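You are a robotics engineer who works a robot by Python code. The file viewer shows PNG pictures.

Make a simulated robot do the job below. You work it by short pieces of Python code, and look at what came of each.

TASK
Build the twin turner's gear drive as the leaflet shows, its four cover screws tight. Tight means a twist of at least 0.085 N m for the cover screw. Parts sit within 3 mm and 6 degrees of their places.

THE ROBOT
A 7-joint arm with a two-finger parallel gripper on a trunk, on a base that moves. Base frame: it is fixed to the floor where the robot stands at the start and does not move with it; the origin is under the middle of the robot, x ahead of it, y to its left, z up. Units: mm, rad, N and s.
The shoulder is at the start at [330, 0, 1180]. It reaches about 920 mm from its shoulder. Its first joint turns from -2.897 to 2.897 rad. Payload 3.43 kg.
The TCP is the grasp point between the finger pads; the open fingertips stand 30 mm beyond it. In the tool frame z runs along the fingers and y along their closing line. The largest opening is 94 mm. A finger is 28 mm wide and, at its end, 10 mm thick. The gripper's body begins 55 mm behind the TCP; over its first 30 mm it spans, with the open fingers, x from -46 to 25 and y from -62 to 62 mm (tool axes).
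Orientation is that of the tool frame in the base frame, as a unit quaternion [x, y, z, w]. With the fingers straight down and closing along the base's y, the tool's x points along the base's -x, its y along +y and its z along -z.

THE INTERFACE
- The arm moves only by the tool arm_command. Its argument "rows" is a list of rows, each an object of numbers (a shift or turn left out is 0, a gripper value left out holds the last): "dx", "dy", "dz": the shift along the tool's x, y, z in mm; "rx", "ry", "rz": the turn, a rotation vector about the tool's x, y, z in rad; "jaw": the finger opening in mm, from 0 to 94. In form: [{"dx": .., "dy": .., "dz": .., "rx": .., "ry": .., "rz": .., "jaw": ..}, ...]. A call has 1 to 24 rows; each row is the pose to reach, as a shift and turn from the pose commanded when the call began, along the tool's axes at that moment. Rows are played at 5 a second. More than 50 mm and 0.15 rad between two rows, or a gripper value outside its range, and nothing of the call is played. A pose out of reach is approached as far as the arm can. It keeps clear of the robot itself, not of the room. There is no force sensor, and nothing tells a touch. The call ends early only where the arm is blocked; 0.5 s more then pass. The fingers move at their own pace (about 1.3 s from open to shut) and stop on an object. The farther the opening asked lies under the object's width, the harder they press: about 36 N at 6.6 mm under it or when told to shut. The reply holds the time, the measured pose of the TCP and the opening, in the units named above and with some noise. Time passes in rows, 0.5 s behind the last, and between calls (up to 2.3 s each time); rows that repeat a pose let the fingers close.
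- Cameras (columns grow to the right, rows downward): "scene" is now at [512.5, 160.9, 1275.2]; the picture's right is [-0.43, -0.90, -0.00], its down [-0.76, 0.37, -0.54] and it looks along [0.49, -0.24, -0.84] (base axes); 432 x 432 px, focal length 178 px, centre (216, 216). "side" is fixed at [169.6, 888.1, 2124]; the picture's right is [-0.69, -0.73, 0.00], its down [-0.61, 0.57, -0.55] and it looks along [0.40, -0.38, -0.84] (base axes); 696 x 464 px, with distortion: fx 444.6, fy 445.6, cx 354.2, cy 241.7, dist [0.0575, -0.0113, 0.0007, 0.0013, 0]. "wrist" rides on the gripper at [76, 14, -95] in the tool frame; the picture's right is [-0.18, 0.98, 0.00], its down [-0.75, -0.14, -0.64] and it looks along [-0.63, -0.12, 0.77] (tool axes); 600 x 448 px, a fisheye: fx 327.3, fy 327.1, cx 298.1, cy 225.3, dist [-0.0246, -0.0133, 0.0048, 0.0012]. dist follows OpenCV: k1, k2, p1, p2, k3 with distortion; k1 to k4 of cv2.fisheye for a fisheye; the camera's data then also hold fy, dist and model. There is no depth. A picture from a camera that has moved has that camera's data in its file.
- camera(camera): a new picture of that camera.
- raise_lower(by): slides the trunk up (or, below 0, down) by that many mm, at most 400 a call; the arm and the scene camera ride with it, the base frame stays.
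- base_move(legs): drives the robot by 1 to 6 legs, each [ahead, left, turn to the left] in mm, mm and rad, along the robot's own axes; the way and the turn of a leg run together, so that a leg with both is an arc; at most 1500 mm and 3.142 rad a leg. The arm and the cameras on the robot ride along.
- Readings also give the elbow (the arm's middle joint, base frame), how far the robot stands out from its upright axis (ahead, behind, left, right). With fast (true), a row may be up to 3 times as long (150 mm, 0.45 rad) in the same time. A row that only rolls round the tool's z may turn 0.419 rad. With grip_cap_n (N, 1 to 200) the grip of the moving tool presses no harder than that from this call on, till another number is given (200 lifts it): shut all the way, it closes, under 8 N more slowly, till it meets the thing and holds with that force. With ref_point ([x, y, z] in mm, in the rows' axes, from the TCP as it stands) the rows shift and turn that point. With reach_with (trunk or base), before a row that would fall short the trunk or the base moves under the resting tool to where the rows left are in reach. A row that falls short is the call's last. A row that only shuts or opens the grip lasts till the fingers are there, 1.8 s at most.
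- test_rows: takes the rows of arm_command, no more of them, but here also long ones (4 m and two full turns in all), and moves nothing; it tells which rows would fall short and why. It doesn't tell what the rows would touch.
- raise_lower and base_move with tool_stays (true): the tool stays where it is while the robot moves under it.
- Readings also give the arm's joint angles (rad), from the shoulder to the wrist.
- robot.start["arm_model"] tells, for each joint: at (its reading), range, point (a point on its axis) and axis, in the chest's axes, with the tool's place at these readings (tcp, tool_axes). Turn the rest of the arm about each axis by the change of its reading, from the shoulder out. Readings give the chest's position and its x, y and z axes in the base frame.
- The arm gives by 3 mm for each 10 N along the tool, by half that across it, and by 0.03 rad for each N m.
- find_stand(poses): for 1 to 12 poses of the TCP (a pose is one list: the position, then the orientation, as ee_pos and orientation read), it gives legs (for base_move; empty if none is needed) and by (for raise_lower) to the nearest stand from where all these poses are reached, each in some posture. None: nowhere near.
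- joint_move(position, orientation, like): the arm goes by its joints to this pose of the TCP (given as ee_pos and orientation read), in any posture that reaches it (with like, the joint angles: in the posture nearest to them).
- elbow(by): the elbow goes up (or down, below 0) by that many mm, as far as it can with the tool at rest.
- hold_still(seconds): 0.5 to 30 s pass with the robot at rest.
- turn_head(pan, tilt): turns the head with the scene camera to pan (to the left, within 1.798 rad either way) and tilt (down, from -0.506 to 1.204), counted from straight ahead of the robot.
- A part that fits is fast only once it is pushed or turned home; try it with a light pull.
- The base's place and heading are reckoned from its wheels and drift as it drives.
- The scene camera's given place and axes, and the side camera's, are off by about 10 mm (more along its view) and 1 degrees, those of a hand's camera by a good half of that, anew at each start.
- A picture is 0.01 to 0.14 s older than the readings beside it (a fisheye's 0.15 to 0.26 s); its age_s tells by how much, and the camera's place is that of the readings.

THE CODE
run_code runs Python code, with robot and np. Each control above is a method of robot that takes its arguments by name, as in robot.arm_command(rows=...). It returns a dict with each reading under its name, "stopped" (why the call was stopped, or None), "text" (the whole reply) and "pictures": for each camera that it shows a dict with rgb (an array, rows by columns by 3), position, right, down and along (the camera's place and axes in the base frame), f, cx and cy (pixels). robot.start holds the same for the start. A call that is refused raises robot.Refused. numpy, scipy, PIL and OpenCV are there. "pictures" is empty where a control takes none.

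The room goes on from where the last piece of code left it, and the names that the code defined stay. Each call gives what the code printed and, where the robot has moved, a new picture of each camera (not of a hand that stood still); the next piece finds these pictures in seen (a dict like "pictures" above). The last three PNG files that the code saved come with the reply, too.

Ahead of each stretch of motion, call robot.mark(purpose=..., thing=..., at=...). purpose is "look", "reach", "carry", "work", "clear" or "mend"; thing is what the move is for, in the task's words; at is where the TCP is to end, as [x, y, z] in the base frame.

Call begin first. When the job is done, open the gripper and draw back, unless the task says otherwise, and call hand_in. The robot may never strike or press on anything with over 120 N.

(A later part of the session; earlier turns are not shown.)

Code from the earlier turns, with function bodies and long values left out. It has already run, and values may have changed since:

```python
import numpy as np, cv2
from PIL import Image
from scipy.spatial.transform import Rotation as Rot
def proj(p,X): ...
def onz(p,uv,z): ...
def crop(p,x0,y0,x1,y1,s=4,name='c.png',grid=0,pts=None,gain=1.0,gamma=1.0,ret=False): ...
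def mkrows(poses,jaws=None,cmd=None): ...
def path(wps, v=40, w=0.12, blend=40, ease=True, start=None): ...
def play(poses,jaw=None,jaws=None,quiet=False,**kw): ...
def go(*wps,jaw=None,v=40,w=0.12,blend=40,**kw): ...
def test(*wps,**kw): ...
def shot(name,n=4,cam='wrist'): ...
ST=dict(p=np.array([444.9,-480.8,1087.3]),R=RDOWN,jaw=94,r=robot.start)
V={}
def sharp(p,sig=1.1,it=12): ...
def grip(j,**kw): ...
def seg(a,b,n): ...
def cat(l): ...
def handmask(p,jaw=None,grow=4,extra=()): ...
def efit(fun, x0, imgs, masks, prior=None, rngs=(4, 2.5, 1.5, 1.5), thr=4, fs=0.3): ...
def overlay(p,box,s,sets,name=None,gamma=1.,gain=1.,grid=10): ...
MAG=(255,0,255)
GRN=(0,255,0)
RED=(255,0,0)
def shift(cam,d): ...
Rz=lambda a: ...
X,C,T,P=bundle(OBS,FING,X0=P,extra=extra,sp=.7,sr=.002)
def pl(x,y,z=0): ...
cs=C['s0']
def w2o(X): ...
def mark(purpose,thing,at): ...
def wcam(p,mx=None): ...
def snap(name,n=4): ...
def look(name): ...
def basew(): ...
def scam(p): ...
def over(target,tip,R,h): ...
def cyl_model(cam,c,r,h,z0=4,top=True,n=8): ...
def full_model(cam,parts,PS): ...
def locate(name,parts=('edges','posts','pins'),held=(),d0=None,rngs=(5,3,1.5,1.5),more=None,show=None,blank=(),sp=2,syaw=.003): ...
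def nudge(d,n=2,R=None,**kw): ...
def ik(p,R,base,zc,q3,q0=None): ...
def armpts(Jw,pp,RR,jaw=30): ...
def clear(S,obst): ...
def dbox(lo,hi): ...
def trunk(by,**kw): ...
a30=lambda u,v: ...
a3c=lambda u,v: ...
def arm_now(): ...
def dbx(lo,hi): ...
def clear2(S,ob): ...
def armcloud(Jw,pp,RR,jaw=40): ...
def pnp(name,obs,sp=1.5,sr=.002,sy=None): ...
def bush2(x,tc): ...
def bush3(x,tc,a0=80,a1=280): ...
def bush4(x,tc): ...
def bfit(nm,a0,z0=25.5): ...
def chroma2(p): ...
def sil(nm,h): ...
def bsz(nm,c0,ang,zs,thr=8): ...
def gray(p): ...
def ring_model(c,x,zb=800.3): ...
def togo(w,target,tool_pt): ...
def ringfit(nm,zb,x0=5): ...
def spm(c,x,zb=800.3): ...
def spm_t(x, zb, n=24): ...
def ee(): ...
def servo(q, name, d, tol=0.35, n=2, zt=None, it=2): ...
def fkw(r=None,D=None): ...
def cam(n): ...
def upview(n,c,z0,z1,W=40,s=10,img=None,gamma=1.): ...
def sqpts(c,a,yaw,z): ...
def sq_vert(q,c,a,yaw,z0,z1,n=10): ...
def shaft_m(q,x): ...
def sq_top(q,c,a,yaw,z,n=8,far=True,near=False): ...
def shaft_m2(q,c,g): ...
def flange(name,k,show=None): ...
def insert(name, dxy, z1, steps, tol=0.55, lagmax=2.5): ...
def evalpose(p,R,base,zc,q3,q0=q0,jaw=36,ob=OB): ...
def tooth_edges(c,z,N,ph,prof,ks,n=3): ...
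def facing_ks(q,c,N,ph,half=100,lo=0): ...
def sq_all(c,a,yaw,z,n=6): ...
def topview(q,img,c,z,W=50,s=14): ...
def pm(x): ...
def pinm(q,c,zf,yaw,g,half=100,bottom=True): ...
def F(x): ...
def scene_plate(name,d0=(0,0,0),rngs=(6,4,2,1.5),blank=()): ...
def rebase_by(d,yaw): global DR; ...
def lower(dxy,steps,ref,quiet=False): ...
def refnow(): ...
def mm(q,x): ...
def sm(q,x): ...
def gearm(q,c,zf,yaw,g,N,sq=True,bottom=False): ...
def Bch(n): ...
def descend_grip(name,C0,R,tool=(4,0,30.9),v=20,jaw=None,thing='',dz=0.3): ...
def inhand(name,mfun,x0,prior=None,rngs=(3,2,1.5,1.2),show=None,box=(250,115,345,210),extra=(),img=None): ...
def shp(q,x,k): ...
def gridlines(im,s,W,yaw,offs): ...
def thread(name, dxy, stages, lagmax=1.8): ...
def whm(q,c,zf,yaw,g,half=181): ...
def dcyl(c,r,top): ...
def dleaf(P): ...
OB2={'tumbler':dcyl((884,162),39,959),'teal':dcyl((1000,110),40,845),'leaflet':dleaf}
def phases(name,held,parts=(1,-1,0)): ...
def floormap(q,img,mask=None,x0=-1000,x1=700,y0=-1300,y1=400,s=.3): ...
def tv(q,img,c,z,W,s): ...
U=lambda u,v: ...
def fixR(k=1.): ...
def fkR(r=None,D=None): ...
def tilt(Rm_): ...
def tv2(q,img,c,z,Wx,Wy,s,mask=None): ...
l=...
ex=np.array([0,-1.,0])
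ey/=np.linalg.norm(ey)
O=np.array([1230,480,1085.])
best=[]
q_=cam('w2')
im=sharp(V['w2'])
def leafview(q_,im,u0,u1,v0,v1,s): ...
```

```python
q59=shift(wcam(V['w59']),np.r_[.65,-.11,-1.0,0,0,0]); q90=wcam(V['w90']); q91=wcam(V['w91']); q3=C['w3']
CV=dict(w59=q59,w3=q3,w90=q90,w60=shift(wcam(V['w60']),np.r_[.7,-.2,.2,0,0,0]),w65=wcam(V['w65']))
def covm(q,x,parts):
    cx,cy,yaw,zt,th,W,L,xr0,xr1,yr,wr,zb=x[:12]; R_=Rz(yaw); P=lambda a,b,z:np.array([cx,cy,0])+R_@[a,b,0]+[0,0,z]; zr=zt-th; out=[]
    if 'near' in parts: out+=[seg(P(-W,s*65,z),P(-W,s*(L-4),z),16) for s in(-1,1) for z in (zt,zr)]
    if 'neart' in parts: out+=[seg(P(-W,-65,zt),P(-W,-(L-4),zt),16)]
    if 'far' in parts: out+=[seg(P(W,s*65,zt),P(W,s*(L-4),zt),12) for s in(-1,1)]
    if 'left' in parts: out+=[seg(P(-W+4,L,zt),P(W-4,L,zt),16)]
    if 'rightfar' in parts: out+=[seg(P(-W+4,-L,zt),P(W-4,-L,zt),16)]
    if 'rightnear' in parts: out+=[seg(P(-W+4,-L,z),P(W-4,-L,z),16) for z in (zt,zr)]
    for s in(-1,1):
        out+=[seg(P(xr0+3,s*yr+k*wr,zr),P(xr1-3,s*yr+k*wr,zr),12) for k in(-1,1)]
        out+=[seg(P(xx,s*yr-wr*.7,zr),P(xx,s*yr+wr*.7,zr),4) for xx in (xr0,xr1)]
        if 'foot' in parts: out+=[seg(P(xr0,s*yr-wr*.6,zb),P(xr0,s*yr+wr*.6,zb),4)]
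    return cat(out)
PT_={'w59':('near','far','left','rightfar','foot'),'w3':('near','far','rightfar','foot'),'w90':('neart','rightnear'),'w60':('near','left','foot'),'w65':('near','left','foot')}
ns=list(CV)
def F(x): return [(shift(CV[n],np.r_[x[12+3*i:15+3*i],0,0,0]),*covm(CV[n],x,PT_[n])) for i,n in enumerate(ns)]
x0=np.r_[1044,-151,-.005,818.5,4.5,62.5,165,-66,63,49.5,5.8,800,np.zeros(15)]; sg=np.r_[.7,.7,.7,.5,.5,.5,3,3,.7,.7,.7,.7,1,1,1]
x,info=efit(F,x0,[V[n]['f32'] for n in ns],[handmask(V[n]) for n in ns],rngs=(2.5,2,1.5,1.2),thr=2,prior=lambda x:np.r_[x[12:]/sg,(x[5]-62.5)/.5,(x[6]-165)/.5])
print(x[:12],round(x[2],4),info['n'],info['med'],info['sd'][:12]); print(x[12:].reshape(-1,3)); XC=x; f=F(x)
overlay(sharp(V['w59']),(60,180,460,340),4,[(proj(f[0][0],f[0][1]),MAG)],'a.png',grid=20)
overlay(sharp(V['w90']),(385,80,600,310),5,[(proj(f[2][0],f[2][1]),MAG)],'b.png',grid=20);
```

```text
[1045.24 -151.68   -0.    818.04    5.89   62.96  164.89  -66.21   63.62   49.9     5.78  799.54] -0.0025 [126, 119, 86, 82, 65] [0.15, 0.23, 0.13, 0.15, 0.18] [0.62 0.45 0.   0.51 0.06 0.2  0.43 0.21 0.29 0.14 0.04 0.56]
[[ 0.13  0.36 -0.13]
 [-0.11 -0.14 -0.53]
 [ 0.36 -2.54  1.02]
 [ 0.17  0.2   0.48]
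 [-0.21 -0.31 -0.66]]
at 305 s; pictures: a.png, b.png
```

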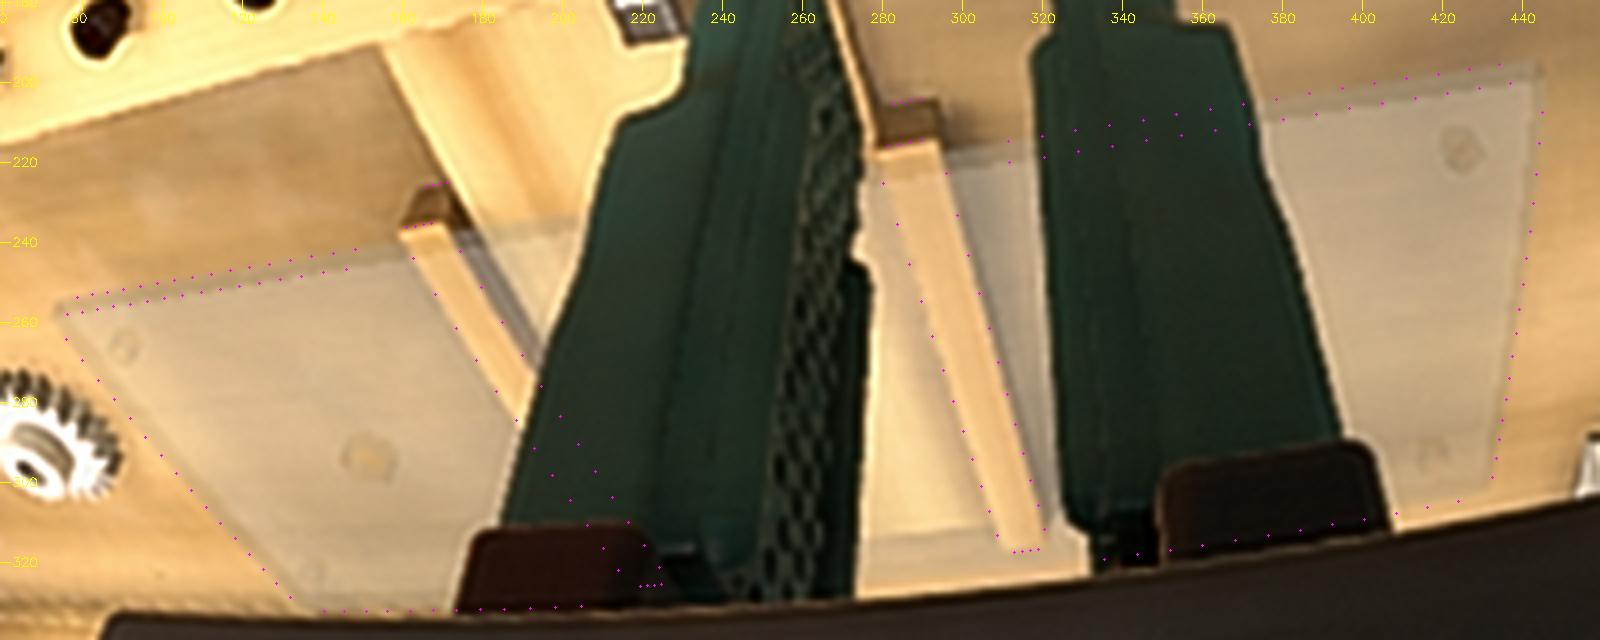

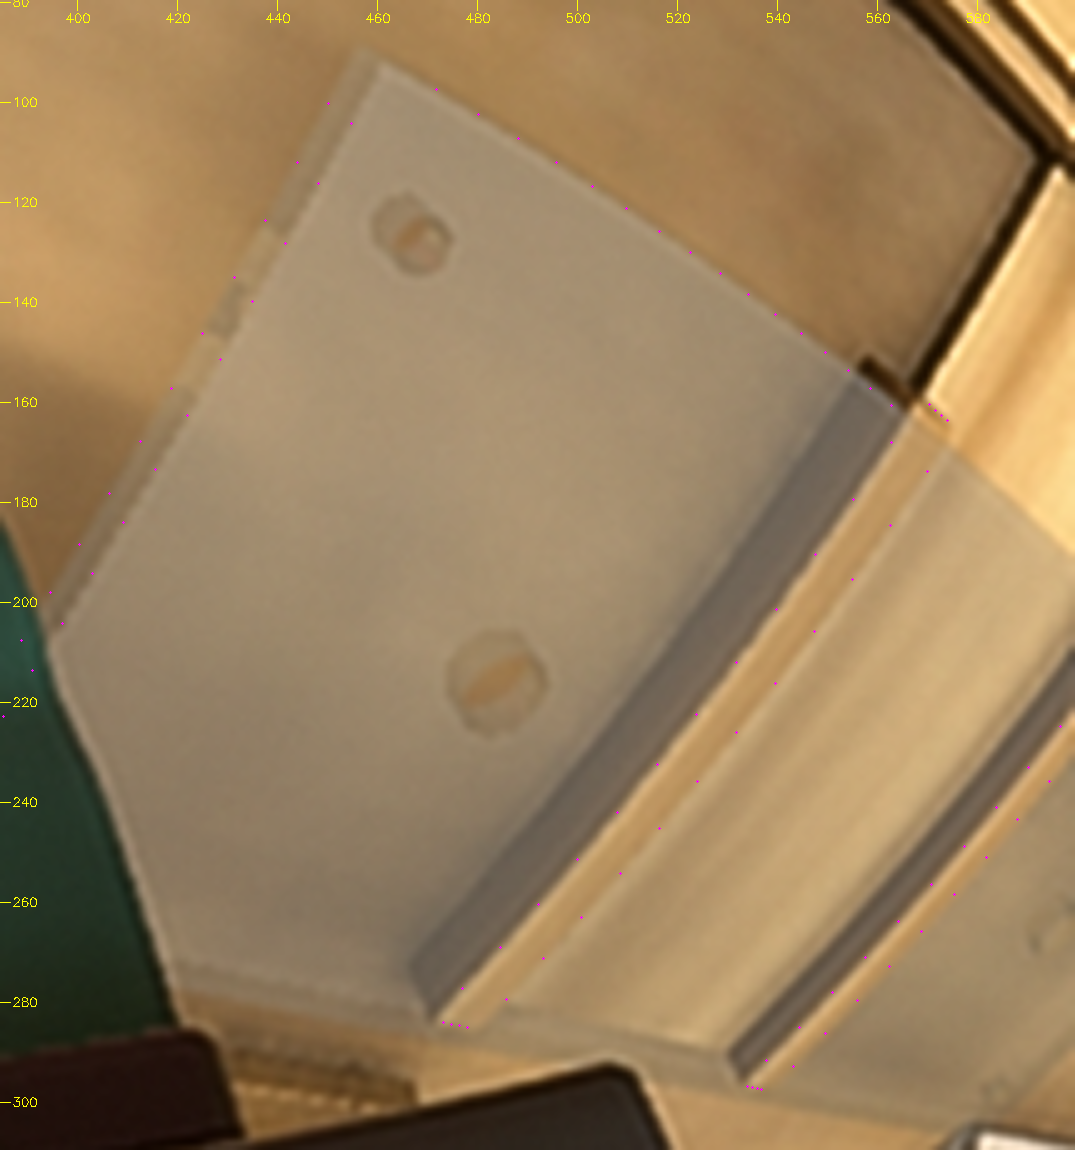

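```python
def RT(th,side=-1,yaw=0):
    t=np.radians(th); z=np.array([np.cos(t),0,-np.sin(t)]); y=side*np.array([np.sin(t),0,np.cos(t)])
    return Rot.from_euler('z',yaw,degrees=True)*Rot.from_matrix(np.c_[np.cross(y,z),y,z])
def zy(th): t=np.radians(th); return np.array([np.cos(t),0,-np.sin(t)]),np.array([np.sin(t),0,np.cos(t)])
OB2.update(plate=dbx((674,-155,800),(804,179,895)),shL=dcyl(pl(0,100)[:2],7,920),shR=dcyl(pl(0,-100)[:2],7,920),rack=dbx((885,-335,800),(936,24,816.5)),screws=dbx((893,-295,800),(928,-135,831)),bench=dbx((646,-1200,750),(1300,1500,800)))
b=basew(); zc=ST['r']['chest position'][2]; print(b,zc,ST['r']['joint angles'])
def hookpose(th,j,x_edge=982.6,y=-75,zb=799.6,pen=0):
    z_,n_=zy(th); t=np.radians(th); hook=(12.5-10.3*np.cos(t))/np.sin(t)
    inner=np.array([x_edge+pen,y,812.1])+z_*hook; return inner-30.9*z_+n_*(j/2+.5)
def standpose(phi,depth,xf=1060,y=-152,zf=812.1):
    z_,n_=zy(phi); return np.array([xf,y,zf])+3*n_-z_*(125-depth+30.9)
SEQ=[('above',hookpose(45,22)+[-10,0,120],45),('hook',hookpose(45,22),45),('tilt45',standpose(45,7,1108,-75),45),('up80',standpose(80,7,1060,-75),80),('deep',standpose(80,27),80),('lift',np.array([950,-152,1060]),60),('mid',np.array([760,-120,1030]),20),('hover',pl(-62.5+27-30.9,0,66),0),('place',pl(-62.5+27-30.9,0,35.5),0),('out',pl(-62.5-45,0,35.5),0)]
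for side in (-1,1):
  for q3 in (-1.8,-2.2):
    qq=np.array([.5,1.7,-1.8,1.6,1.6,-1.0,1.3+side*1.57]); print('side',side,'q3',q3)
    for nm,p_,th in SEQ:
        o=ik(p_,RT(th,side),b,zc,q3,qq); qq=o[0]; c=clear2(armcloud(*o[2:],20),OB2)
        print('  ',nm,p_.round(0),round(o[1],1),qq.round(2),{k:v for k,v in c.items() if v[0]<45})
```

```text
[  45.08 -354.09    0.19] 1161.2 [0.468, 1.749, -1.822, 2.161, 1.58, -1.262, 1.901]
side -1 q3 -1.8
   above [964. -75. 957.] 0.0 [ 0.59  1.49 -1.8   1.91  0.62 -1.41  0.11] {}
   hook [974. -75. 837.] 0.0 [ 0.58  1.15 -1.8   1.7   0.32 -1.34 -0.02] {'plate': (0, 'fore'), 'shR': (10, 'fore'), 'rack': (21, 'finger'), 'screws': (36, 'body'), 'bench': (0, 'finger')}
   tilt45 [1005.  -75.  920.] 0.0 [ 0.55  1.4  -1.8   1.72  0.56 -1.31  0.02] {}
   up80 [1037.  -75.  959.] 0.0 [ 0.31  1.69 -1.8   1.15  1.62 -1.32 -0.54] {}
   deep [1041. -152.  940.] 0.0 [ 0.48  1.67 -1.8   1.27  1.58 -1.28 -0.58] {}
   lift [ 950 -152 1060] 0.0 [ 0.75  2.01 -1.8   1.98  1.34 -1.12 -0.04] {}
   mid [ 760 -120 1030] 0.0 [ 0.69  0.94 -1.8   2.53 -0.36 -2.08 -0.27] {}
   hover [673.  13. 928.] 2.7 [ 0.53  0.25 -1.83  1.97 -1.31 -1.59 -0.32] {'plate': (9, 'finger')}
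   place [673.  13. 897.] 7.1 [ 0.54  0.28 -1.87  1.88 -1.3  -1.63 -0.22] {'plate': (0, 'finger')}
   out [631.  14. 897.] 10.4 [ 0.42  0.32 -1.9   1.9  -1.3  -1.8  -0.22] {'plate': (10, 'finger')}
side -1 q3 -2.2
   above [964. -75. 957.] 0.0 [ 0.46  1.92 -2.2   1.93  0.78 -1.05  0.49] {}
   hook [974. -75. 837.] 0.0 [ 0.47  1.56 -2.2   1.74  0.53 -1.11  0.43] {'plate': (0, 'wrist'), 'shR': (4, 'wrist'), 'rack': (21, 'finger'), 'screws': (36, 'body'), 'bench': (0, 'finger')}
   tilt45 [1005.  -75.  920.] 0.0 [ 0.44  1.78 -2.2   1.75  0.74 -1.01  0.39] {}
   up80 [1037.  -75.  959.] 0.0 [ 0.2   1.88 -2.2   1.12  2.01 -1.09 -0.61] {}
   deep [1041. -152.  940.] 0.0 [ 0.36  1.89 -2.2   1.25  1.97 -1.01 -0.65] {}
   lift [ 950 -152 1060] 0.0 [ 0.58  2.35 -2.2   1.99  1.53 -0.71  0.03] {}
   mid [ 760 -120 1030] 0.0 [ 0.55  1.82 -2.2   2.66  0.28 -1.98  0.81] {}
   hover [673.  13. 928.] 0.0 [ 0.13  1.07 -2.2   2.08 -0.53 -2.37  0.32] {'plate': (0, 'fore')}
   place [673.  13. 897.] 0.0 [ 0.18  0.96 -2.2   1.99 -0.65 -2.28  0.27] {'plate': (0, 'finger'), 'bench': (37, 'fore')}
   out [631.  14. 897.] 0.0 [ 0.11  0.91 -2.2   2.01 -0.7  -2.38  0.23] {'plate': (12, 'finger'), 'bench': (32, 'elbow')}
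side 1 q3 -1.8
   above [964. -75. 957.] 0.0 [ 0.59  1.49 -1.8   1.91  0.62 -1.41  3.25] {}
   hook [974. -75. 837.] 0.0 [ 0.58  1.15 -1.8   1.7   0.32 -1.34  3.13] {'plate': (0, 'fore'), 'shR': (10, 'fore'), 'rack': (21, 'finger'), 'screws': (17, 'body'), 'bench': (0, 'finger')}
   tilt45 [1005.  -75.  920.] 0.0 [ 0.55  1.4  -1.8   1.72  0.56 -1.31  3.16] {}
   up80 [1037.  -75.  959.] 0.0 [ 0.31  1.69 -1.8   1.15  1.62 -1.32  2.6 ] {}
   deep [1041. -152.  940.] 0.0 [ 0.48  1.67 -1.8   1.27  1.58 -1.28  2.56] {}
   lift [ 950 -152 1060] 0.0 [ 0.75  2.01 -1.8   1.98  1.34 -1.12  3.11] {}
   mid [ 760 -120 1030] 0.0 [ 0.69  0.94 -1.8   2.53 -0.36 -2.08  2.88] {}
   hover [673.  13. 928.] 2.6 [ 0.53  0.25 -1.83  1.97 -1.31 -1.59  2.82] {'plate': (9, 'finger')}
   place [673.  13. 897.] 7.1 [ 0.54  0.28 -1.87  1.88 -1.3  -1.63  2.92] {'plate': (0, 'finger')}
   out [631.  14. 897.] 10.4 [ 0.42  0.32 -1.9   1.9  -1.3  -1.8   2.92] {'plate': (10, 'finger')}
side 1 q3 -2.2
   above [964. -75. 957.] 0.0 [ 0.46  1.92 -2.2   1.93  0.78 -1.05  3.63] {}
   hook [974. -75. 837.] 0.0 [ 0.47  1.56 -2.2   1.74  0.53 -1.11  3.57] {'plate': (0, 'wrist'), 'shR': (4, 'wrist'), 'rack': (21, 'finger'), 'screws': (17, 'body'), 'bench': (0, 'finger')}
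   tilt45 [1005.  -75.  920.] 0.0 [ 0.44  1.78 -2.2   1.75  0.74 -1.01  3.53] {}
   up80 [1037.  -75.  959.] 0.0 [ 0.2   1.88 -2.2   1.12  2.01 -1.09  2.53] {}
   deep [1041. -152.  940.] 0.0 [ 0.36  1.89 -2.2   1.25  1.97 -1.01  2.49] {}
   lift [ 950 -152 1060] 0.0 [ 0.58  2.35 -2.2   1.99  1.53 -0.71  3.17] {}
   mid [ 760 -120 1030] 0.0 [ 0.55  1.83 -2.2   2.66  0.28 -1.98  3.95] {}
   hover [673.  13. 928.] 0.0 [ 0.13  1.07 -2.2   2.08 -0.53 -2.37  3.46] {'plate': (0, 'fore')}
   place [673.  13. 897.] 0.0 [ 0.18  0.96 -2.2   1.99 -0.65 -2.28  3.42] {'plate': (0, 'finger'), 'bench': (37, 'fore')}
   out [631.  14. 897.] 0.0 [ 0.11  0.91 -2.2   2.01 -0.7  -2.38  3.37] {'plate': (12, 'finger'), 'bench': (32, 'elbow')}
at 305 s; pictures: none, as the robot has not moved
```

```python
OBH={k:OB2[k] for k in ('plate','shR','shL','key','tumbler','screws')}
def mc(o,ob=OBH,jaw=20):
    c=clear2(armcloud(*o[2:],jaw),ob); k=min(c,key=lambda k:c[k][0]); return (c[k][0],k,c[k][1])
for bb in [tuple(b),(45,-140,.19),(45,60,.19)]:
 for zc_ in (1160,1260,1360):
  for th in (45,52,60):
    out=[]
    for q3 in (-1.6,-1.9,-2.2):
        o=ik(hookpose(th,22),RT(th,-1),bb,zc_,q3,np.array([.58,1.15,-1.8,1.7,.32,-1.34,0.])); out.append(mc(o) if o[1]<.1 else 'X')
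    print(np.round(bb),zc_,th,out,o[0].round(1))
```

```text
[  45. -354.    0.] 1160 45 [(0, 'plate', 'fore'), (0, 'plate', 'fore'), (0, 'plate', 'wrist')] [ 0.5  1.6 -2.2  1.7  0.5 -1.1  0.4]
[  45. -354.    0.] 1160 52 [(10, 'plate', 'fore'), (13, 'plate', 'fore'), (16, 'plate', 'wrist')] [ 0.4  1.6 -2.2  1.7  0.7 -1.   0.3]
[  45. -354.    0.] 1160 60 [(36, 'plate', 'fore'), (38, 'plate', 'fore'), (40, 'plate', 'wrist')] [ 0.4  1.7 -2.2  1.7  1.  -0.9  0.2]
[  45. -354.    0.] 1260 45 [(0, 'plate', 'fore'), (0, 'plate', 'fore'), (0, 'plate', 'wrist')] [ 0.5  1.3 -2.2  1.5  0.3 -1.1  0.4]
[  45. -354.    0.] 1260 52 [(12, 'plate', 'fore'), (13, 'plate', 'fore'), (16, 'plate', 'wrist')] [ 0.4  1.4 -2.2  1.5  0.5 -1.   0.3]
[  45. -354.    0.] 1260 60 [(38, 'plate', 'fore'), (38, 'plate', 'fore'), (40, 'plate', 'wrist')] [ 0.4  1.4 -2.2  1.5  0.8 -0.9  0.2]
[  45. -354.    0.] 1360 45 [(0, 'plate', 'fore'), (0, 'plate', 'fore'), (0, 'plate', 'wrist')] [ 0.4  1.1 -2.2  1.2  0.2 -0.9  0.4]
[  45. -354.    0.] 1360 52 [(14, 'plate', 'fore'), (14, 'plate', 'wrist'), (16, 'plate', 'wrist')] [ 0.4  1.1 -2.2  1.2  0.4 -0.9  0.3]
[  45. -354.    0.] 1360 60 [(39, 'plate', 'fore'), (39, 'plate', 'wrist'), (40, 'plate', 'wrist')] [ 0.3  1.2 -2.2  1.2  0.7 -0.8  0.1]
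[  45. -140.    0.] 1160 45 [(0, 'plate', 'fore'), (0, 'plate', 'fore'), (0, 'plate', 'fore')] [ 1.   1.5 -2.2  1.9  0.3 -0.9  0.2]
[  45. -140.    0.] 1160 52 [(0, 'plate', 'fore'), (13, 'plate', 'fore'), (14, 'plate', 'wrist')] [ 0.9  1.6 -2.2  1.9  0.6 -0.9  0.1]
[  45. -140.    0.] 1160 60 [(26, 'shR', 'fore'), (39, 'plate', 'fore'), (39, 'plate', 'wrist')] [ 0.9  1.7 -2.2  1.8  0.8 -0.8 -0. ]
[  45. -140.    0.] 1260 45 [(0, 'plate', 'fore'), (0, 'plate', 'fore'), (0, 'plate', 'fore')] [ 1.   1.3 -2.2  1.7  0.2 -0.9  0.1]
[  45. -140.    0.] 1260 52 [(0, 'shR', 'fore'), (15, 'plate', 'fore'), (14, 'plate', 'wrist')] [ 1.   1.3 -2.2  1.7  0.4 -0.8  0. ]
[  45. -140.    0.] 1260 60 [(21, 'shR', 'fore'), (40, 'plate', 'fore'), (39, 'plate', 'wrist')] [ 0.9  1.4 -2.2  1.6  0.7 -0.8 -0.1]
[  45. -140.    0.] 1360 45 [(0, 'plate', 'fore'), (0, 'plate', 'fore'), (0, 'plate', 'fore')] [ 1.   1.  -2.2  1.4 -0.  -0.7  0.1]
[  45. -140.    0.] 1360 52 [(13, 'shR', 'fore'), (16, 'shR', 'fore'), (14, 'plate', 'wrist')] [ 0.9  1.1 -2.2  1.4  0.2 -0.7  0. ]
[  45. -140.    0.] 1360 60 [(40, 'shR', 'fore'), (43, 'plate', 'fore'), (39, 'plate', 'wrist')] [ 0.8  1.2 -2.2  1.4  0.5 -0.7 -0.1]
[45. 60.  0.] 1160 45 [(0, 'plate', 'fore'), (0, 'plate', 'fore'), (0, 'plate', 'fore')] [ 1.3  1.5 -2.2  1.7  0.4 -0.5 -0.1]
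[45. 60.  0.] 1160 52 [(9, 'shR', 'fore'), (16, 'shR', 'fore'), (15, 'plate', 'wrist')] [ 1.3  1.6 -2.2  1.7  0.7 -0.5 -0.3]
[45. 60.  0.] 1160 60 [(30, 'shR', 'fore'), (46, 'screws', 'body'), (44, 'plate', 'wrist')] [ 1.2  1.7 -2.2  1.7  1.  -0.6 -0.5]
[45. 60.  0.] 1260 45 [(13, 'shR', 'fore'), (1, 'plate', 'fore'), (0, 'plate', 'fore')] [ 1.3  1.3 -2.2  1.5  0.2 -0.5 -0.2]
[45. 60.  0.] 1260 52 [(29, 'shR', 'fore'), (25, 'plate', 'fore'), (16, 'plate', 'wrist')] [ 1.3  1.4 -2.2  1.5  0.5 -0.5 -0.3]
[45. 60.  0.] 1260 60 [(46, 'screws', 'body'), (46, 'screws', 'body'), (45, 'plate', 'wrist')] [ 1.2  1.4 -2.2  1.5  0.9 -0.6 -0.5]
[45. 60.  0.] 1360 45 [(18, 'plate', 'fore'), (2, 'plate', 'wrist'), (0, 'plate', 'wrist')] [ 1.2  1.1 -2.2  1.2  0.  -0.3 -0.1]
[45. 60.  0.] 1360 52 [(40, 'screws', 'body'), (28, 'plate', 'wrist'), (17, 'plate', 'wrist')] [ 1.2  1.1 -2.2  1.2  0.4 -0.4 -0.4]
[45. 60.  0.] 1360 60 [(46, 'screws', 'body'), (46, 'screws', 'body'), (46, 'screws', 'body')] [ 1.1  1.2 -2.2  1.2  0.8 -0.5 -0.6]
at 305 s; pictures: none, as the robot has not moved
```

```python
def dmin(*fs): return lambda P:np.min([f(P) for f in fs],0)
ASM=dmin(dbx((674,-155,800),(804,179,862)),*[dcyl(pl(0,y)[:2],r,z) for y,r,z in [(100,43,882),(-100,43,882),(37.5,25,882),(-37.5,25,882),(100,14,892),(-100,14,892),(37.5,12,892),(-37.5,12,892),(0,11,892),(100,7,919),(-100,7,919)]],*[dcyl(pl(s*47,t*150)[:2],7,895) for s in(-1,1) for t in(-1,1)])
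OBH=dict(asm=ASM,key=OB2['key'],tumbler=OB2['tumbler'],screws=OB2['screws'])
for th in (48,50,52,55):
    out=[]
    for q3 in (-1.5,-1.7,-1.9,-2.2):
        o=ik(hookpose(th,30)-[8,0,0],RT(th,-1),b,zc,q3,np.array([.58,1.15,-1.8,1.7,.32,-1.34,0.])); out.append(mc(o) if o[1]<.1 else 'X')
    print(th,out)
R52=RT(52); p=ST['p'].copy(); hp=hookpose(52,30); print(hp)
test((p+[0,0,80],None),(hp+[-30,0,130],R52),(hp+[-8,0,0],R52))
test((p+[0,0,80],None),(hp+[-30,0,130],R52),(hp,R52),(standpose(52,8,1072,-75),R52),(standpose(80,8,1066,-75),RT(80)),(standpose(80,27,1066),RT(80)),((950,-152,1060),RT(50)),((850,-152,1040),RT(10)))
OBP=dict(asm=ASM,bench=OB2['bench'])
for bb in [(-130,-300,.19),(-230,-354,.19),(-200,-250,0),(-130,-450,.19),(-130,-200,0)]:
  for zc_ in (1160,1260):
    out=[]
    for q3 in (-1.5,-1.8,-2.1):
        o=ik(pl(-66.4,0,35.5),RT(0),bb,zc_,q3,np.array([.5,.9,-1.8,2,-.3,-1.5,0.])); S=armcloud(*o[2:],6); S.pop('finger'); c=clear2(S,OBP); out.append((o[0][[1,3,4,5]].round(1).tolist(),c['bench']) if o[1]<.1 else 'X')
    print(bb,zc_,out)
```

```text
48 [(0, 'plate', 'fore'), (0, 'plate', 'fore'), (2, 'plate', 'fore'), (7, 'plate', 'wrist')]
50 [(0, 'plate', 'fore'), (7, 'plate', 'fore'), (9, 'plate', 'fore'), (13, 'plate', 'wrist')]
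52 [(3, 'plate', 'fore'), (13, 'plate', 'fore'), (15, 'plate', 'fore'), (19, 'plate', 'wrist')]
55 [(13, 'plate', 'fore'), (23, 'plate', 'fore'), (24, 'plate', 'fore'), (27, 'plate', 'wrist')]
[980.6  -75.   839.83]
22 rows
every row is in reach
39 rows
every row is in reach
(-130, -300, 0.19) 1160 [([0.2, 1.8, -1.2, -1.1], (56, 'body')), ([0.6, 1.8, -1.0, -1.4], (56, 'body')), ([1.0, 1.8, -0.7, -1.7], (56, 'body'))]
(-130, -300, 0.19) 1260 [([-0.2, 1.5, -1.8, -0.6], (56, 'body')), ([0.4, 1.5, -1.3, -1.2], (56, 'body')), ([0.8, 1.6, -0.9, -1.6], (56, 'body'))]
(-230, -354, 0.19) 1160 [([0.7, 1.4, -0.9, -1.3], (56, 'body')), ([1.0, 1.5, -0.6, -1.4], (56, 'body')), ([1.2, 1.5, -0.4, -1.6], (56, 'body'))]
(-230, -354, 0.19) 1260 [([0.6, 1.1, -1.0, -1.2], (56, 'body')), ([0.8, 1.2, -0.8, -1.3], (56, 'body')), ([1.0, 1.2, -0.5, -1.5], (56, 'body'))]
(-200, -250, 0) 1160 [([0.5, 1.6, -1.0, -1.2], (56, 'body')), ([0.8, 1.6, -0.8, -1.4], (56, 'body')), ([1.1, 1.7, -0.5, -1.6], (56, 'body'))]
(-200, -250, 0) 1260 [([0.5, 1.3, -1.2, -1.1], (56, 'body')), ([0.7, 1.4, -1.0, -1.3], (56, 'body')), ([0.9, 1.4, -0.7, -1.5], (56, 'body'))]
(-130, -450, 0.19) 1160 [([0.7, 1.4, -0.8, -1.5], (56, 'body')), ([1.0, 1.5, -0.6, -1.7], (56, 'body')), ([1.2, 1.5, -0.2, -1.9], (56, 'body'))]
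(-130, -450, 0.19) 1260 [([0.6, 1.1, -0.9, -1.5], (56, 'body')), ([0.8, 1.2, -0.7, -1.6], (56, 'body')), ([1.0, 1.2, -0.3, -1.7], (56, 'body'))]
(-130, -200, 0) 1160 ['X', 'X', ([0.9, 1.9, -0.8, -1.6], (56, 'body'))]
(-130, -200, 0) 1260 ['X', 'X', ([0.7, 1.6, -1.0, -1.4], (56, 'body'))]
at 305 s; pictures: scene, wrist, side
```

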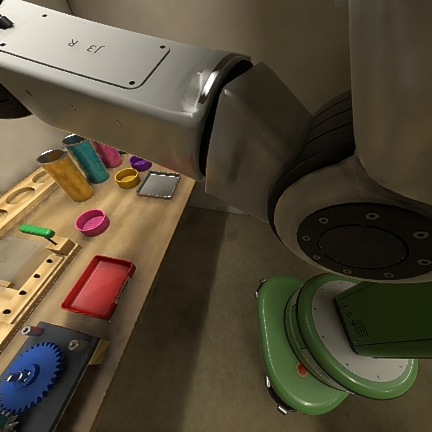

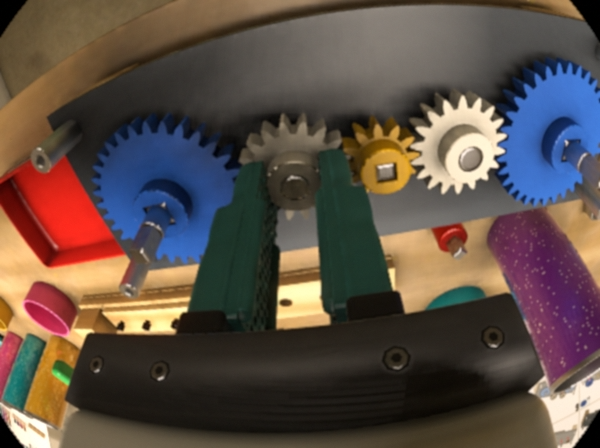

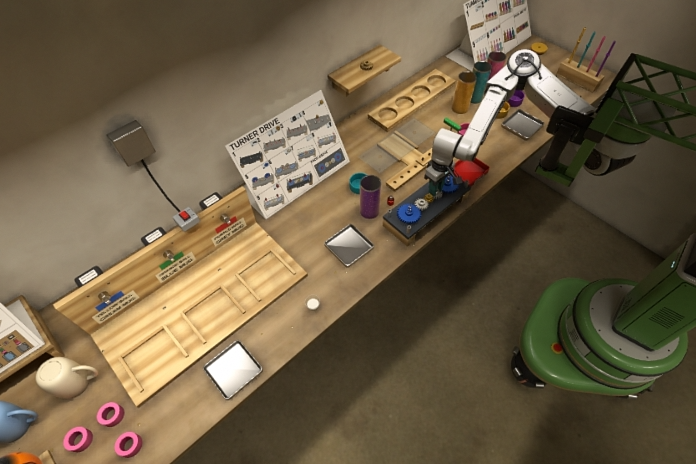

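```python
for th in (45,48,50,52,55):
  for yw in (0,-8):
    out=[]
    for q3 in (-1.5,-1.7,-1.9,-2.2):
        o=ik(hookpose(th,30)-[6,0,0],RT(th,-1,yw),b,zc,q3,np.array([.58,1.15,-1.8,1.7,.32,-1.34,0.])); out.append(mc(o,OBH) if o[1]<.1 else 'X')
    print(th,yw,out)
o=ik(hookpose(52,30)-[6,0,0],RT(52,-1),b,zc,-1.8,np.array([.58,1.15,-1.8,1.7,.32,-1.34,0.])); S=armcloud(*o[2:],30); P_=np.vstack([S['fore'],S['wrist']]); k=np.argmin(ASM(P_)); print(P_[k],P_[np.argmin(P_[:,2])],o[2][5])
# check the arm model against the picture
Jw,pp,RR=arm_now(); S=armcloud(Jw,pp,RR,21); s=shot('s6',4,'side')
overlay(sharp(s),(400,30,620,230),6,[(proj(cs,S['fore'][::2]),MAG),(proj(cs,S['wrist'][::3]),GRN)],'a.png');
```

```text
45 0 [(0, 'asm', 'fore'), (3, 'asm', 'fore'), (3, 'asm', 'fore'), (1, 'asm', 'wrist')]
45 -8 [(0, 'asm', 'fore'), (4, 'asm', 'fore'), (7, 'asm', 'fore'), (13, 'asm', 'wrist')]
48 0 [(4, 'asm', 'fore'), (8, 'asm', 'fore'), (13, 'asm', 'fore'), (14, 'asm', 'wrist')]
48 -8 [(3, 'asm', 'fore'), (9, 'asm', 'fore'), (17, 'asm', 'fore'), (23, 'asm', 'wrist')]
50 0 [(8, 'asm', 'fore'), (12, 'asm', 'fore'), (19, 'asm', 'fore'), (21, 'asm', 'fore')]
50 -8 [(8, 'asm', 'fore'), (14, 'asm', 'fore'), (24, 'asm', 'fore'), (30, 'asm', 'fore')]
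52 0 [(12, 'asm', 'fore'), (18, 'asm', 'fore'), (25, 'asm', 'fore'), (28, 'asm', 'fore')]
52 -8 [(12, 'asm', 'fore'), (20, 'asm', 'fore'), (31, 'asm', 'fore'), (36, 'asm', 'fore')]
55 0 [(17, 'asm', 'fore'), (28, 'asm', 'fore'), (35, 'asm', 'fore'), (37, 'asm', 'fore')]
55 -8 [(16, 'asm', 'fore'), (30, 'asm', 'fore'), (41, 'asm', 'fore'), (45, 'asm', 'fore')]
[ 782.42 -129.75  917.22] [791.09 -81.26 908.6 ] (array([ 848.38,  -75.02, 1001.36]), array([ 0.79, -0.03,  0.62]))
at 305 s; pictures: a.png
```

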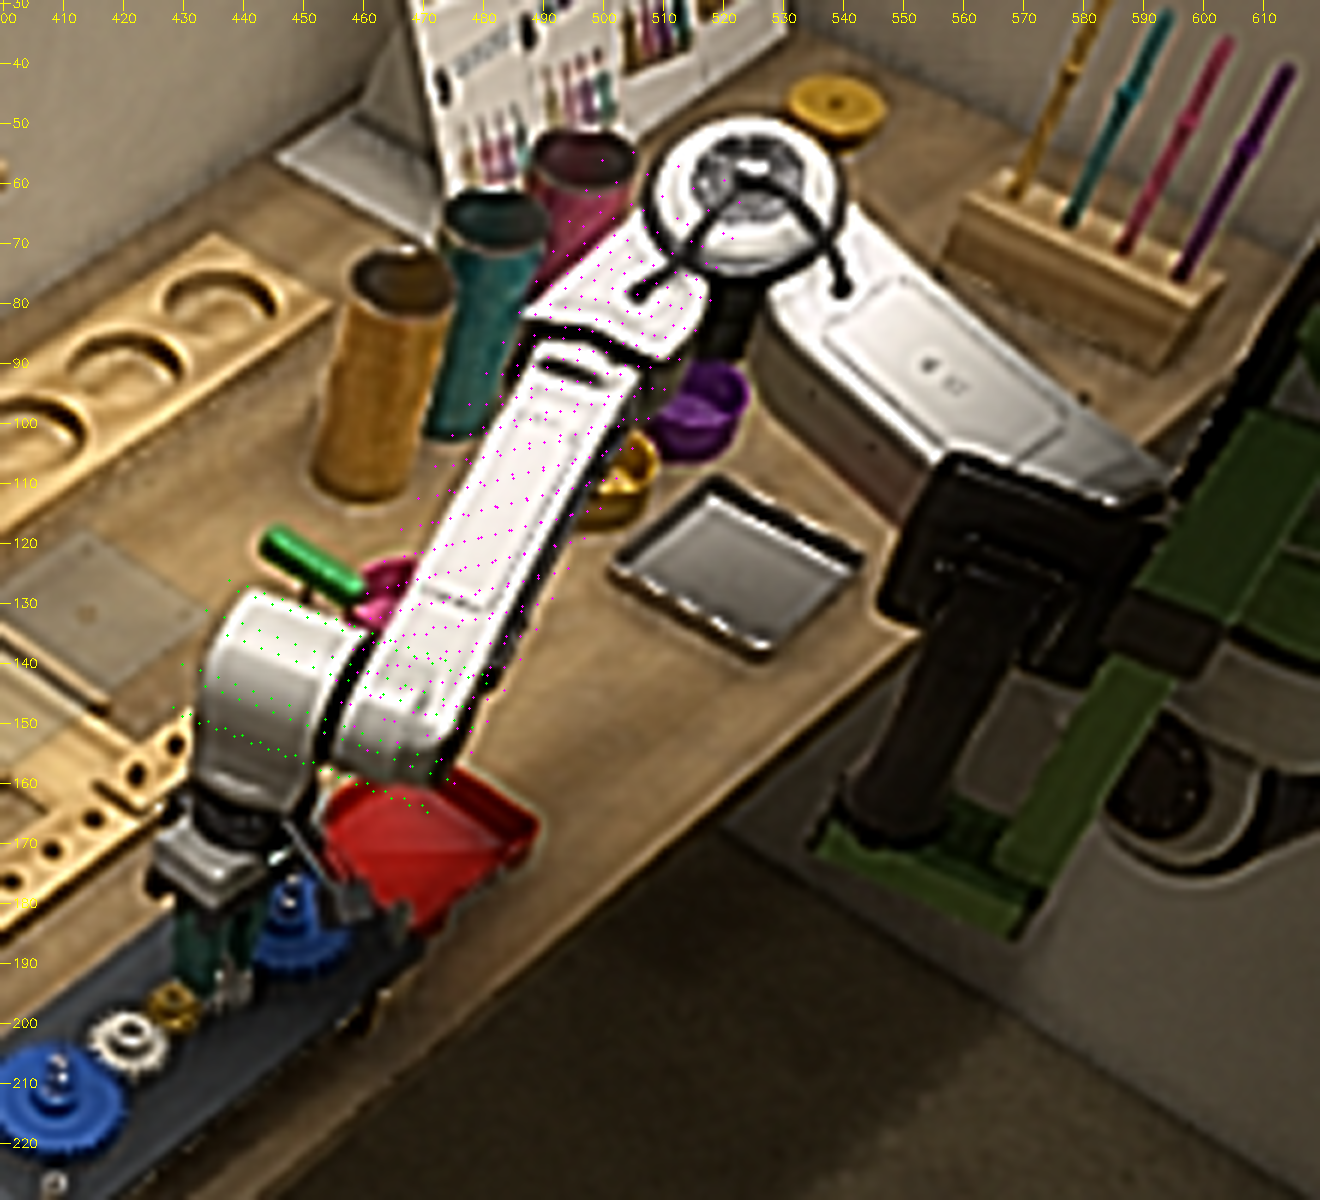

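```python
p=ST['p'].copy(); R=ST['R']; TH=55; RH=RT(TH); hp=hookpose(TH,32)
mark('clear','white gear',p+[0,0,75])
play([(p+[0,0,3.5],R),(p+[0,0,5.7],R)],jaw=26,quiet=True); print(ST['r']['grip_width'])
mark('reach','cover',hp); off=np.array([-1.2,0,4.])
wps=[(p+[0,0,88],None),(hp+[-45,0,135],Rot.concatenate([RH])[0]),(hp+[-8,0,38]-off,RH)]
ps=path(wps,blend=30,w=.145); js=[None]*len(ps); js[4]=32
cl=[]; qq=np.array(ST['r']['joint angles'])
for pp_,RR_ in ps[3:]:
    o=ik(pp_,RR_,b,zc,-1.7,qq); qq=o[0]; cl.append(mc(o,OBH,32))
print(len(ps),min(cl))
if min(cl)[0]>20:
    r=play(ps,jaws=js)
    q=look('w96'); print(fkw(),q['tp'],clear2(armcloud(*arm_now(),32),OBH))
    overlay(sharp(V['w96']),(100,20,520,330),3.5,[(proj(q,covm(q,XC,('near','far','left','foot'))[0]),MAG)],'a.png',grid=20)
```

```text
26.3
19 (49, 'asm', 'finger')
 t 310.6 ee [974.69 -77.02 879.4 ] ee-cmd [-1.52 -2.02  5.12] rot [0.007, -0.0, -0.003] jaw 32.4 q [0.48, 1.7, -2.13, 1.77, 0.88, -1.04, 0.27] 
 t 311.1 ee [974.69 -77.12 879.5 ] ee-cmd [-1.52 -2.12  5.22] rot [0.008, 0.003, -0.004] jaw 32.4 q [0.48, 1.7, -2.13, 1.77, 0.88, -1.04, 0.27] 
[974.84 -75.75 879.78] [974.58 -78.11 878.75] {'asm': (67, 'wrist'), 'key': (120, 'cam'), 'tumbler': (153, 'body'), 'screws': (59, 'finger')}
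at 311 s; pictures: scene, wrist, side, a.png
```

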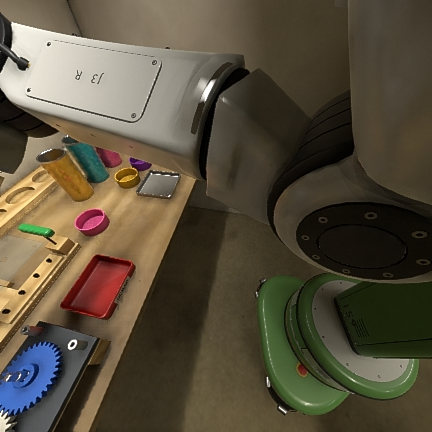

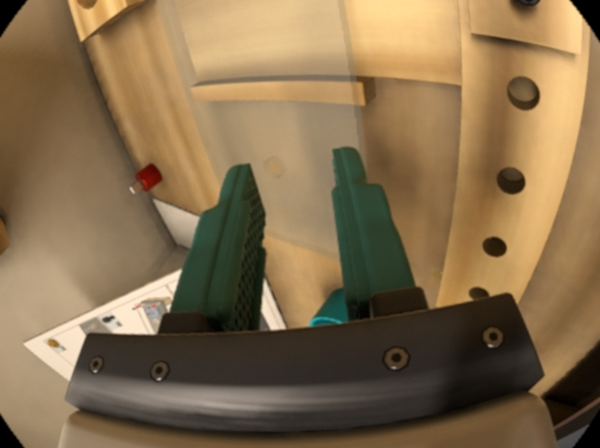

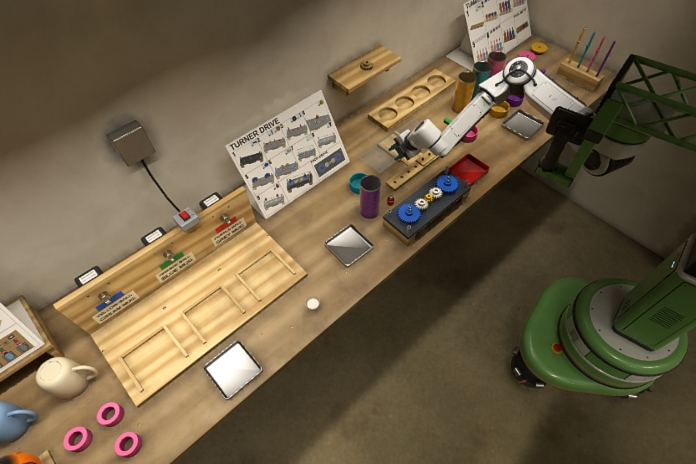

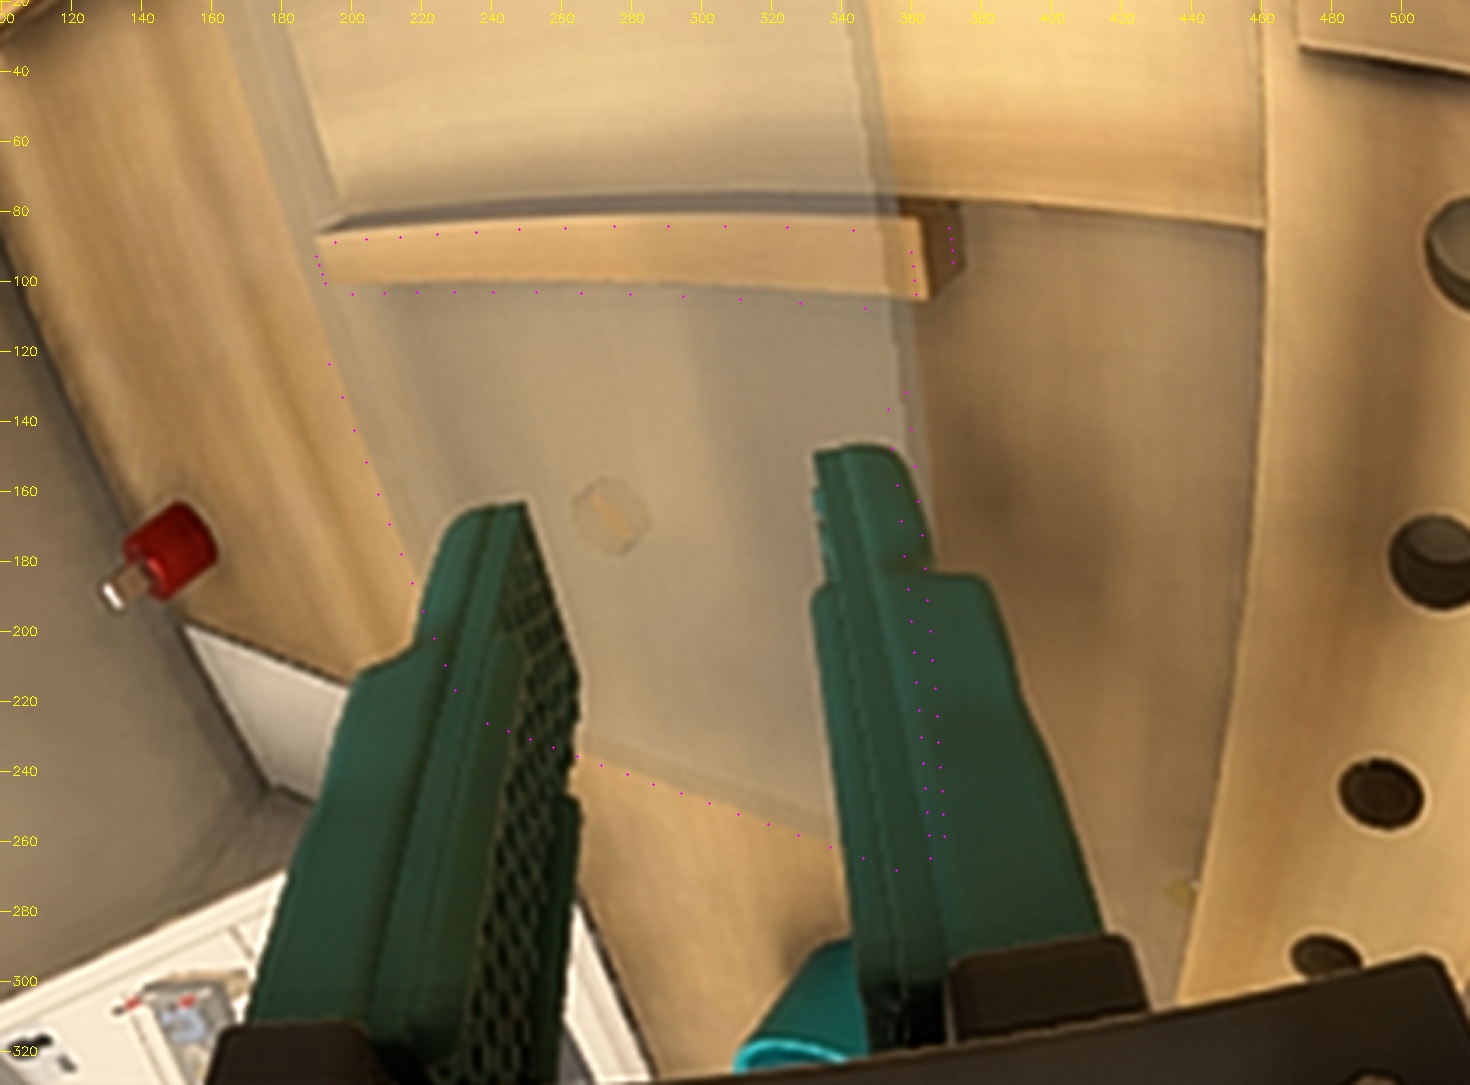

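```python
import inspect
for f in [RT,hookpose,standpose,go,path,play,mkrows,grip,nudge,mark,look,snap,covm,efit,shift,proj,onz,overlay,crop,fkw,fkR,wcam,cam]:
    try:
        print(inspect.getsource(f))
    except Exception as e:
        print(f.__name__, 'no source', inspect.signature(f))
print(XC, ST)
```

```text
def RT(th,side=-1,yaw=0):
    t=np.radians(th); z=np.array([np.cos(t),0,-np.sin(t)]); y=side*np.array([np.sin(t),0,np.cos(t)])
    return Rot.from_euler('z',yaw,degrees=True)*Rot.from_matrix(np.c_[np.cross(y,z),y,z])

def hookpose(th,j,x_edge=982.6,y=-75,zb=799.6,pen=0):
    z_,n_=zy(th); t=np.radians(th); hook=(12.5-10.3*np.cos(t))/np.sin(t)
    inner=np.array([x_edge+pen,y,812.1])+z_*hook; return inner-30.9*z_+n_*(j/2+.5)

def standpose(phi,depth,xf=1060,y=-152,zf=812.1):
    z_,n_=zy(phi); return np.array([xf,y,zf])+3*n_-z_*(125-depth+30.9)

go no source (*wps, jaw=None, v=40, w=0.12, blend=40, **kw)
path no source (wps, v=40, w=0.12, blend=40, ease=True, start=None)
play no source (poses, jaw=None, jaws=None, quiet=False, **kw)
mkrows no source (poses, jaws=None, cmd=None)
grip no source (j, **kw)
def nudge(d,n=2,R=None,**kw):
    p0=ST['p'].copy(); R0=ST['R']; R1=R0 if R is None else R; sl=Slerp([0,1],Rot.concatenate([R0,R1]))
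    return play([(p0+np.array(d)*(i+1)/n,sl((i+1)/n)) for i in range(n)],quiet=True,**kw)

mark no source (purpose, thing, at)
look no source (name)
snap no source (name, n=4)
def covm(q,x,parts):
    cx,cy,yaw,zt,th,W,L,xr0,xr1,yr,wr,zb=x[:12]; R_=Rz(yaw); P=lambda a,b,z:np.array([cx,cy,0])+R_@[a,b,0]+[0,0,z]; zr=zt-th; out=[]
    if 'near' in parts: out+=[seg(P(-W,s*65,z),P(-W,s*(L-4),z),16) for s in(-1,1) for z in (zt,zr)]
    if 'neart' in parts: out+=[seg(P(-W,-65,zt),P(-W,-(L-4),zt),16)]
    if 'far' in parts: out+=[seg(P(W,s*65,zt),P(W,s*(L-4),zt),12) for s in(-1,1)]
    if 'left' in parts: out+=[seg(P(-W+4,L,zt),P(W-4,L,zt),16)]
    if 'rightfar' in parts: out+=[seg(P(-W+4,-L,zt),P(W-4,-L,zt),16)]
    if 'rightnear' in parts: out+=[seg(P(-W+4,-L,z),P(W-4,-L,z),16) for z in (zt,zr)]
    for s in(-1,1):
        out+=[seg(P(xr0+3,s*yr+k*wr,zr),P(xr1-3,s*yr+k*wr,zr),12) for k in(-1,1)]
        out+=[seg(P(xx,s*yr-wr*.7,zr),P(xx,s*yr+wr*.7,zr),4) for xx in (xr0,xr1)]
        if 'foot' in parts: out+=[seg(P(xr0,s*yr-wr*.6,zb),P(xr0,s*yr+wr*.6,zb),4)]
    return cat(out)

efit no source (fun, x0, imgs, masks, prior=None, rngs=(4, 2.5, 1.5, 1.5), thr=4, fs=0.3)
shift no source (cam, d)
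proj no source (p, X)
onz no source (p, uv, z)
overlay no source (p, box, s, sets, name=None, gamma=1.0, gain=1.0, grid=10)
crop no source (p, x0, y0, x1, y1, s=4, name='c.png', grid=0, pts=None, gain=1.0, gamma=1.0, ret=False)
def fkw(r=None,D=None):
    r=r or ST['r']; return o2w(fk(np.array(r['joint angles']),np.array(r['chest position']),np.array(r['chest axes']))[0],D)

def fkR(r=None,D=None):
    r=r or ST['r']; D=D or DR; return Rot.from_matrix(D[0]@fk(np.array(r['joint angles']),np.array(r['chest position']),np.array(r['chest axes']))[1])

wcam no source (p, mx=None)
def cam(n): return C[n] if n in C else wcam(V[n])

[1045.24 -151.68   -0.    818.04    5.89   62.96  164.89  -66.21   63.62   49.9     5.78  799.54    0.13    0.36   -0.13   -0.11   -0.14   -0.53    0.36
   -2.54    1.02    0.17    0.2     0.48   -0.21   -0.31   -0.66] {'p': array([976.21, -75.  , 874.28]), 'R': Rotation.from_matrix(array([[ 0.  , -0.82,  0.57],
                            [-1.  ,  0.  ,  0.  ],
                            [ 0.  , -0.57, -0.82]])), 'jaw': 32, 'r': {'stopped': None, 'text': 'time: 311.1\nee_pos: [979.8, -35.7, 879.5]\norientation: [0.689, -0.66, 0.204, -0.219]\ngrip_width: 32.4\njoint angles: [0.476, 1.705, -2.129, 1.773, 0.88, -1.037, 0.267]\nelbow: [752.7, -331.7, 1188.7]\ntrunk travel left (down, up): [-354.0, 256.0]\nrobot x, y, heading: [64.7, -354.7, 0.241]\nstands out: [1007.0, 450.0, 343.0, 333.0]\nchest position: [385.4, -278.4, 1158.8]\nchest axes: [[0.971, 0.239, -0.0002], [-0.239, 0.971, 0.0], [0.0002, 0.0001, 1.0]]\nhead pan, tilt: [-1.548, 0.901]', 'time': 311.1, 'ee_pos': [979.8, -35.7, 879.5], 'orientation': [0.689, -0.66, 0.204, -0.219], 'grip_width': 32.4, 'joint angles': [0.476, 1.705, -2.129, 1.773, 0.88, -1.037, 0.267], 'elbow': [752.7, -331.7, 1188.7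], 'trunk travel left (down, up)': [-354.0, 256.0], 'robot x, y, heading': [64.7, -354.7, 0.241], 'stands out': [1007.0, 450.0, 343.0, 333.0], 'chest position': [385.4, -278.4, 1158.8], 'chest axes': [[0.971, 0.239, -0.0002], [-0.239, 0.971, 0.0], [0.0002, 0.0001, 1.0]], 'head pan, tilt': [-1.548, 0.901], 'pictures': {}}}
at 311 s; pictures: none, as the robot has not moved
```

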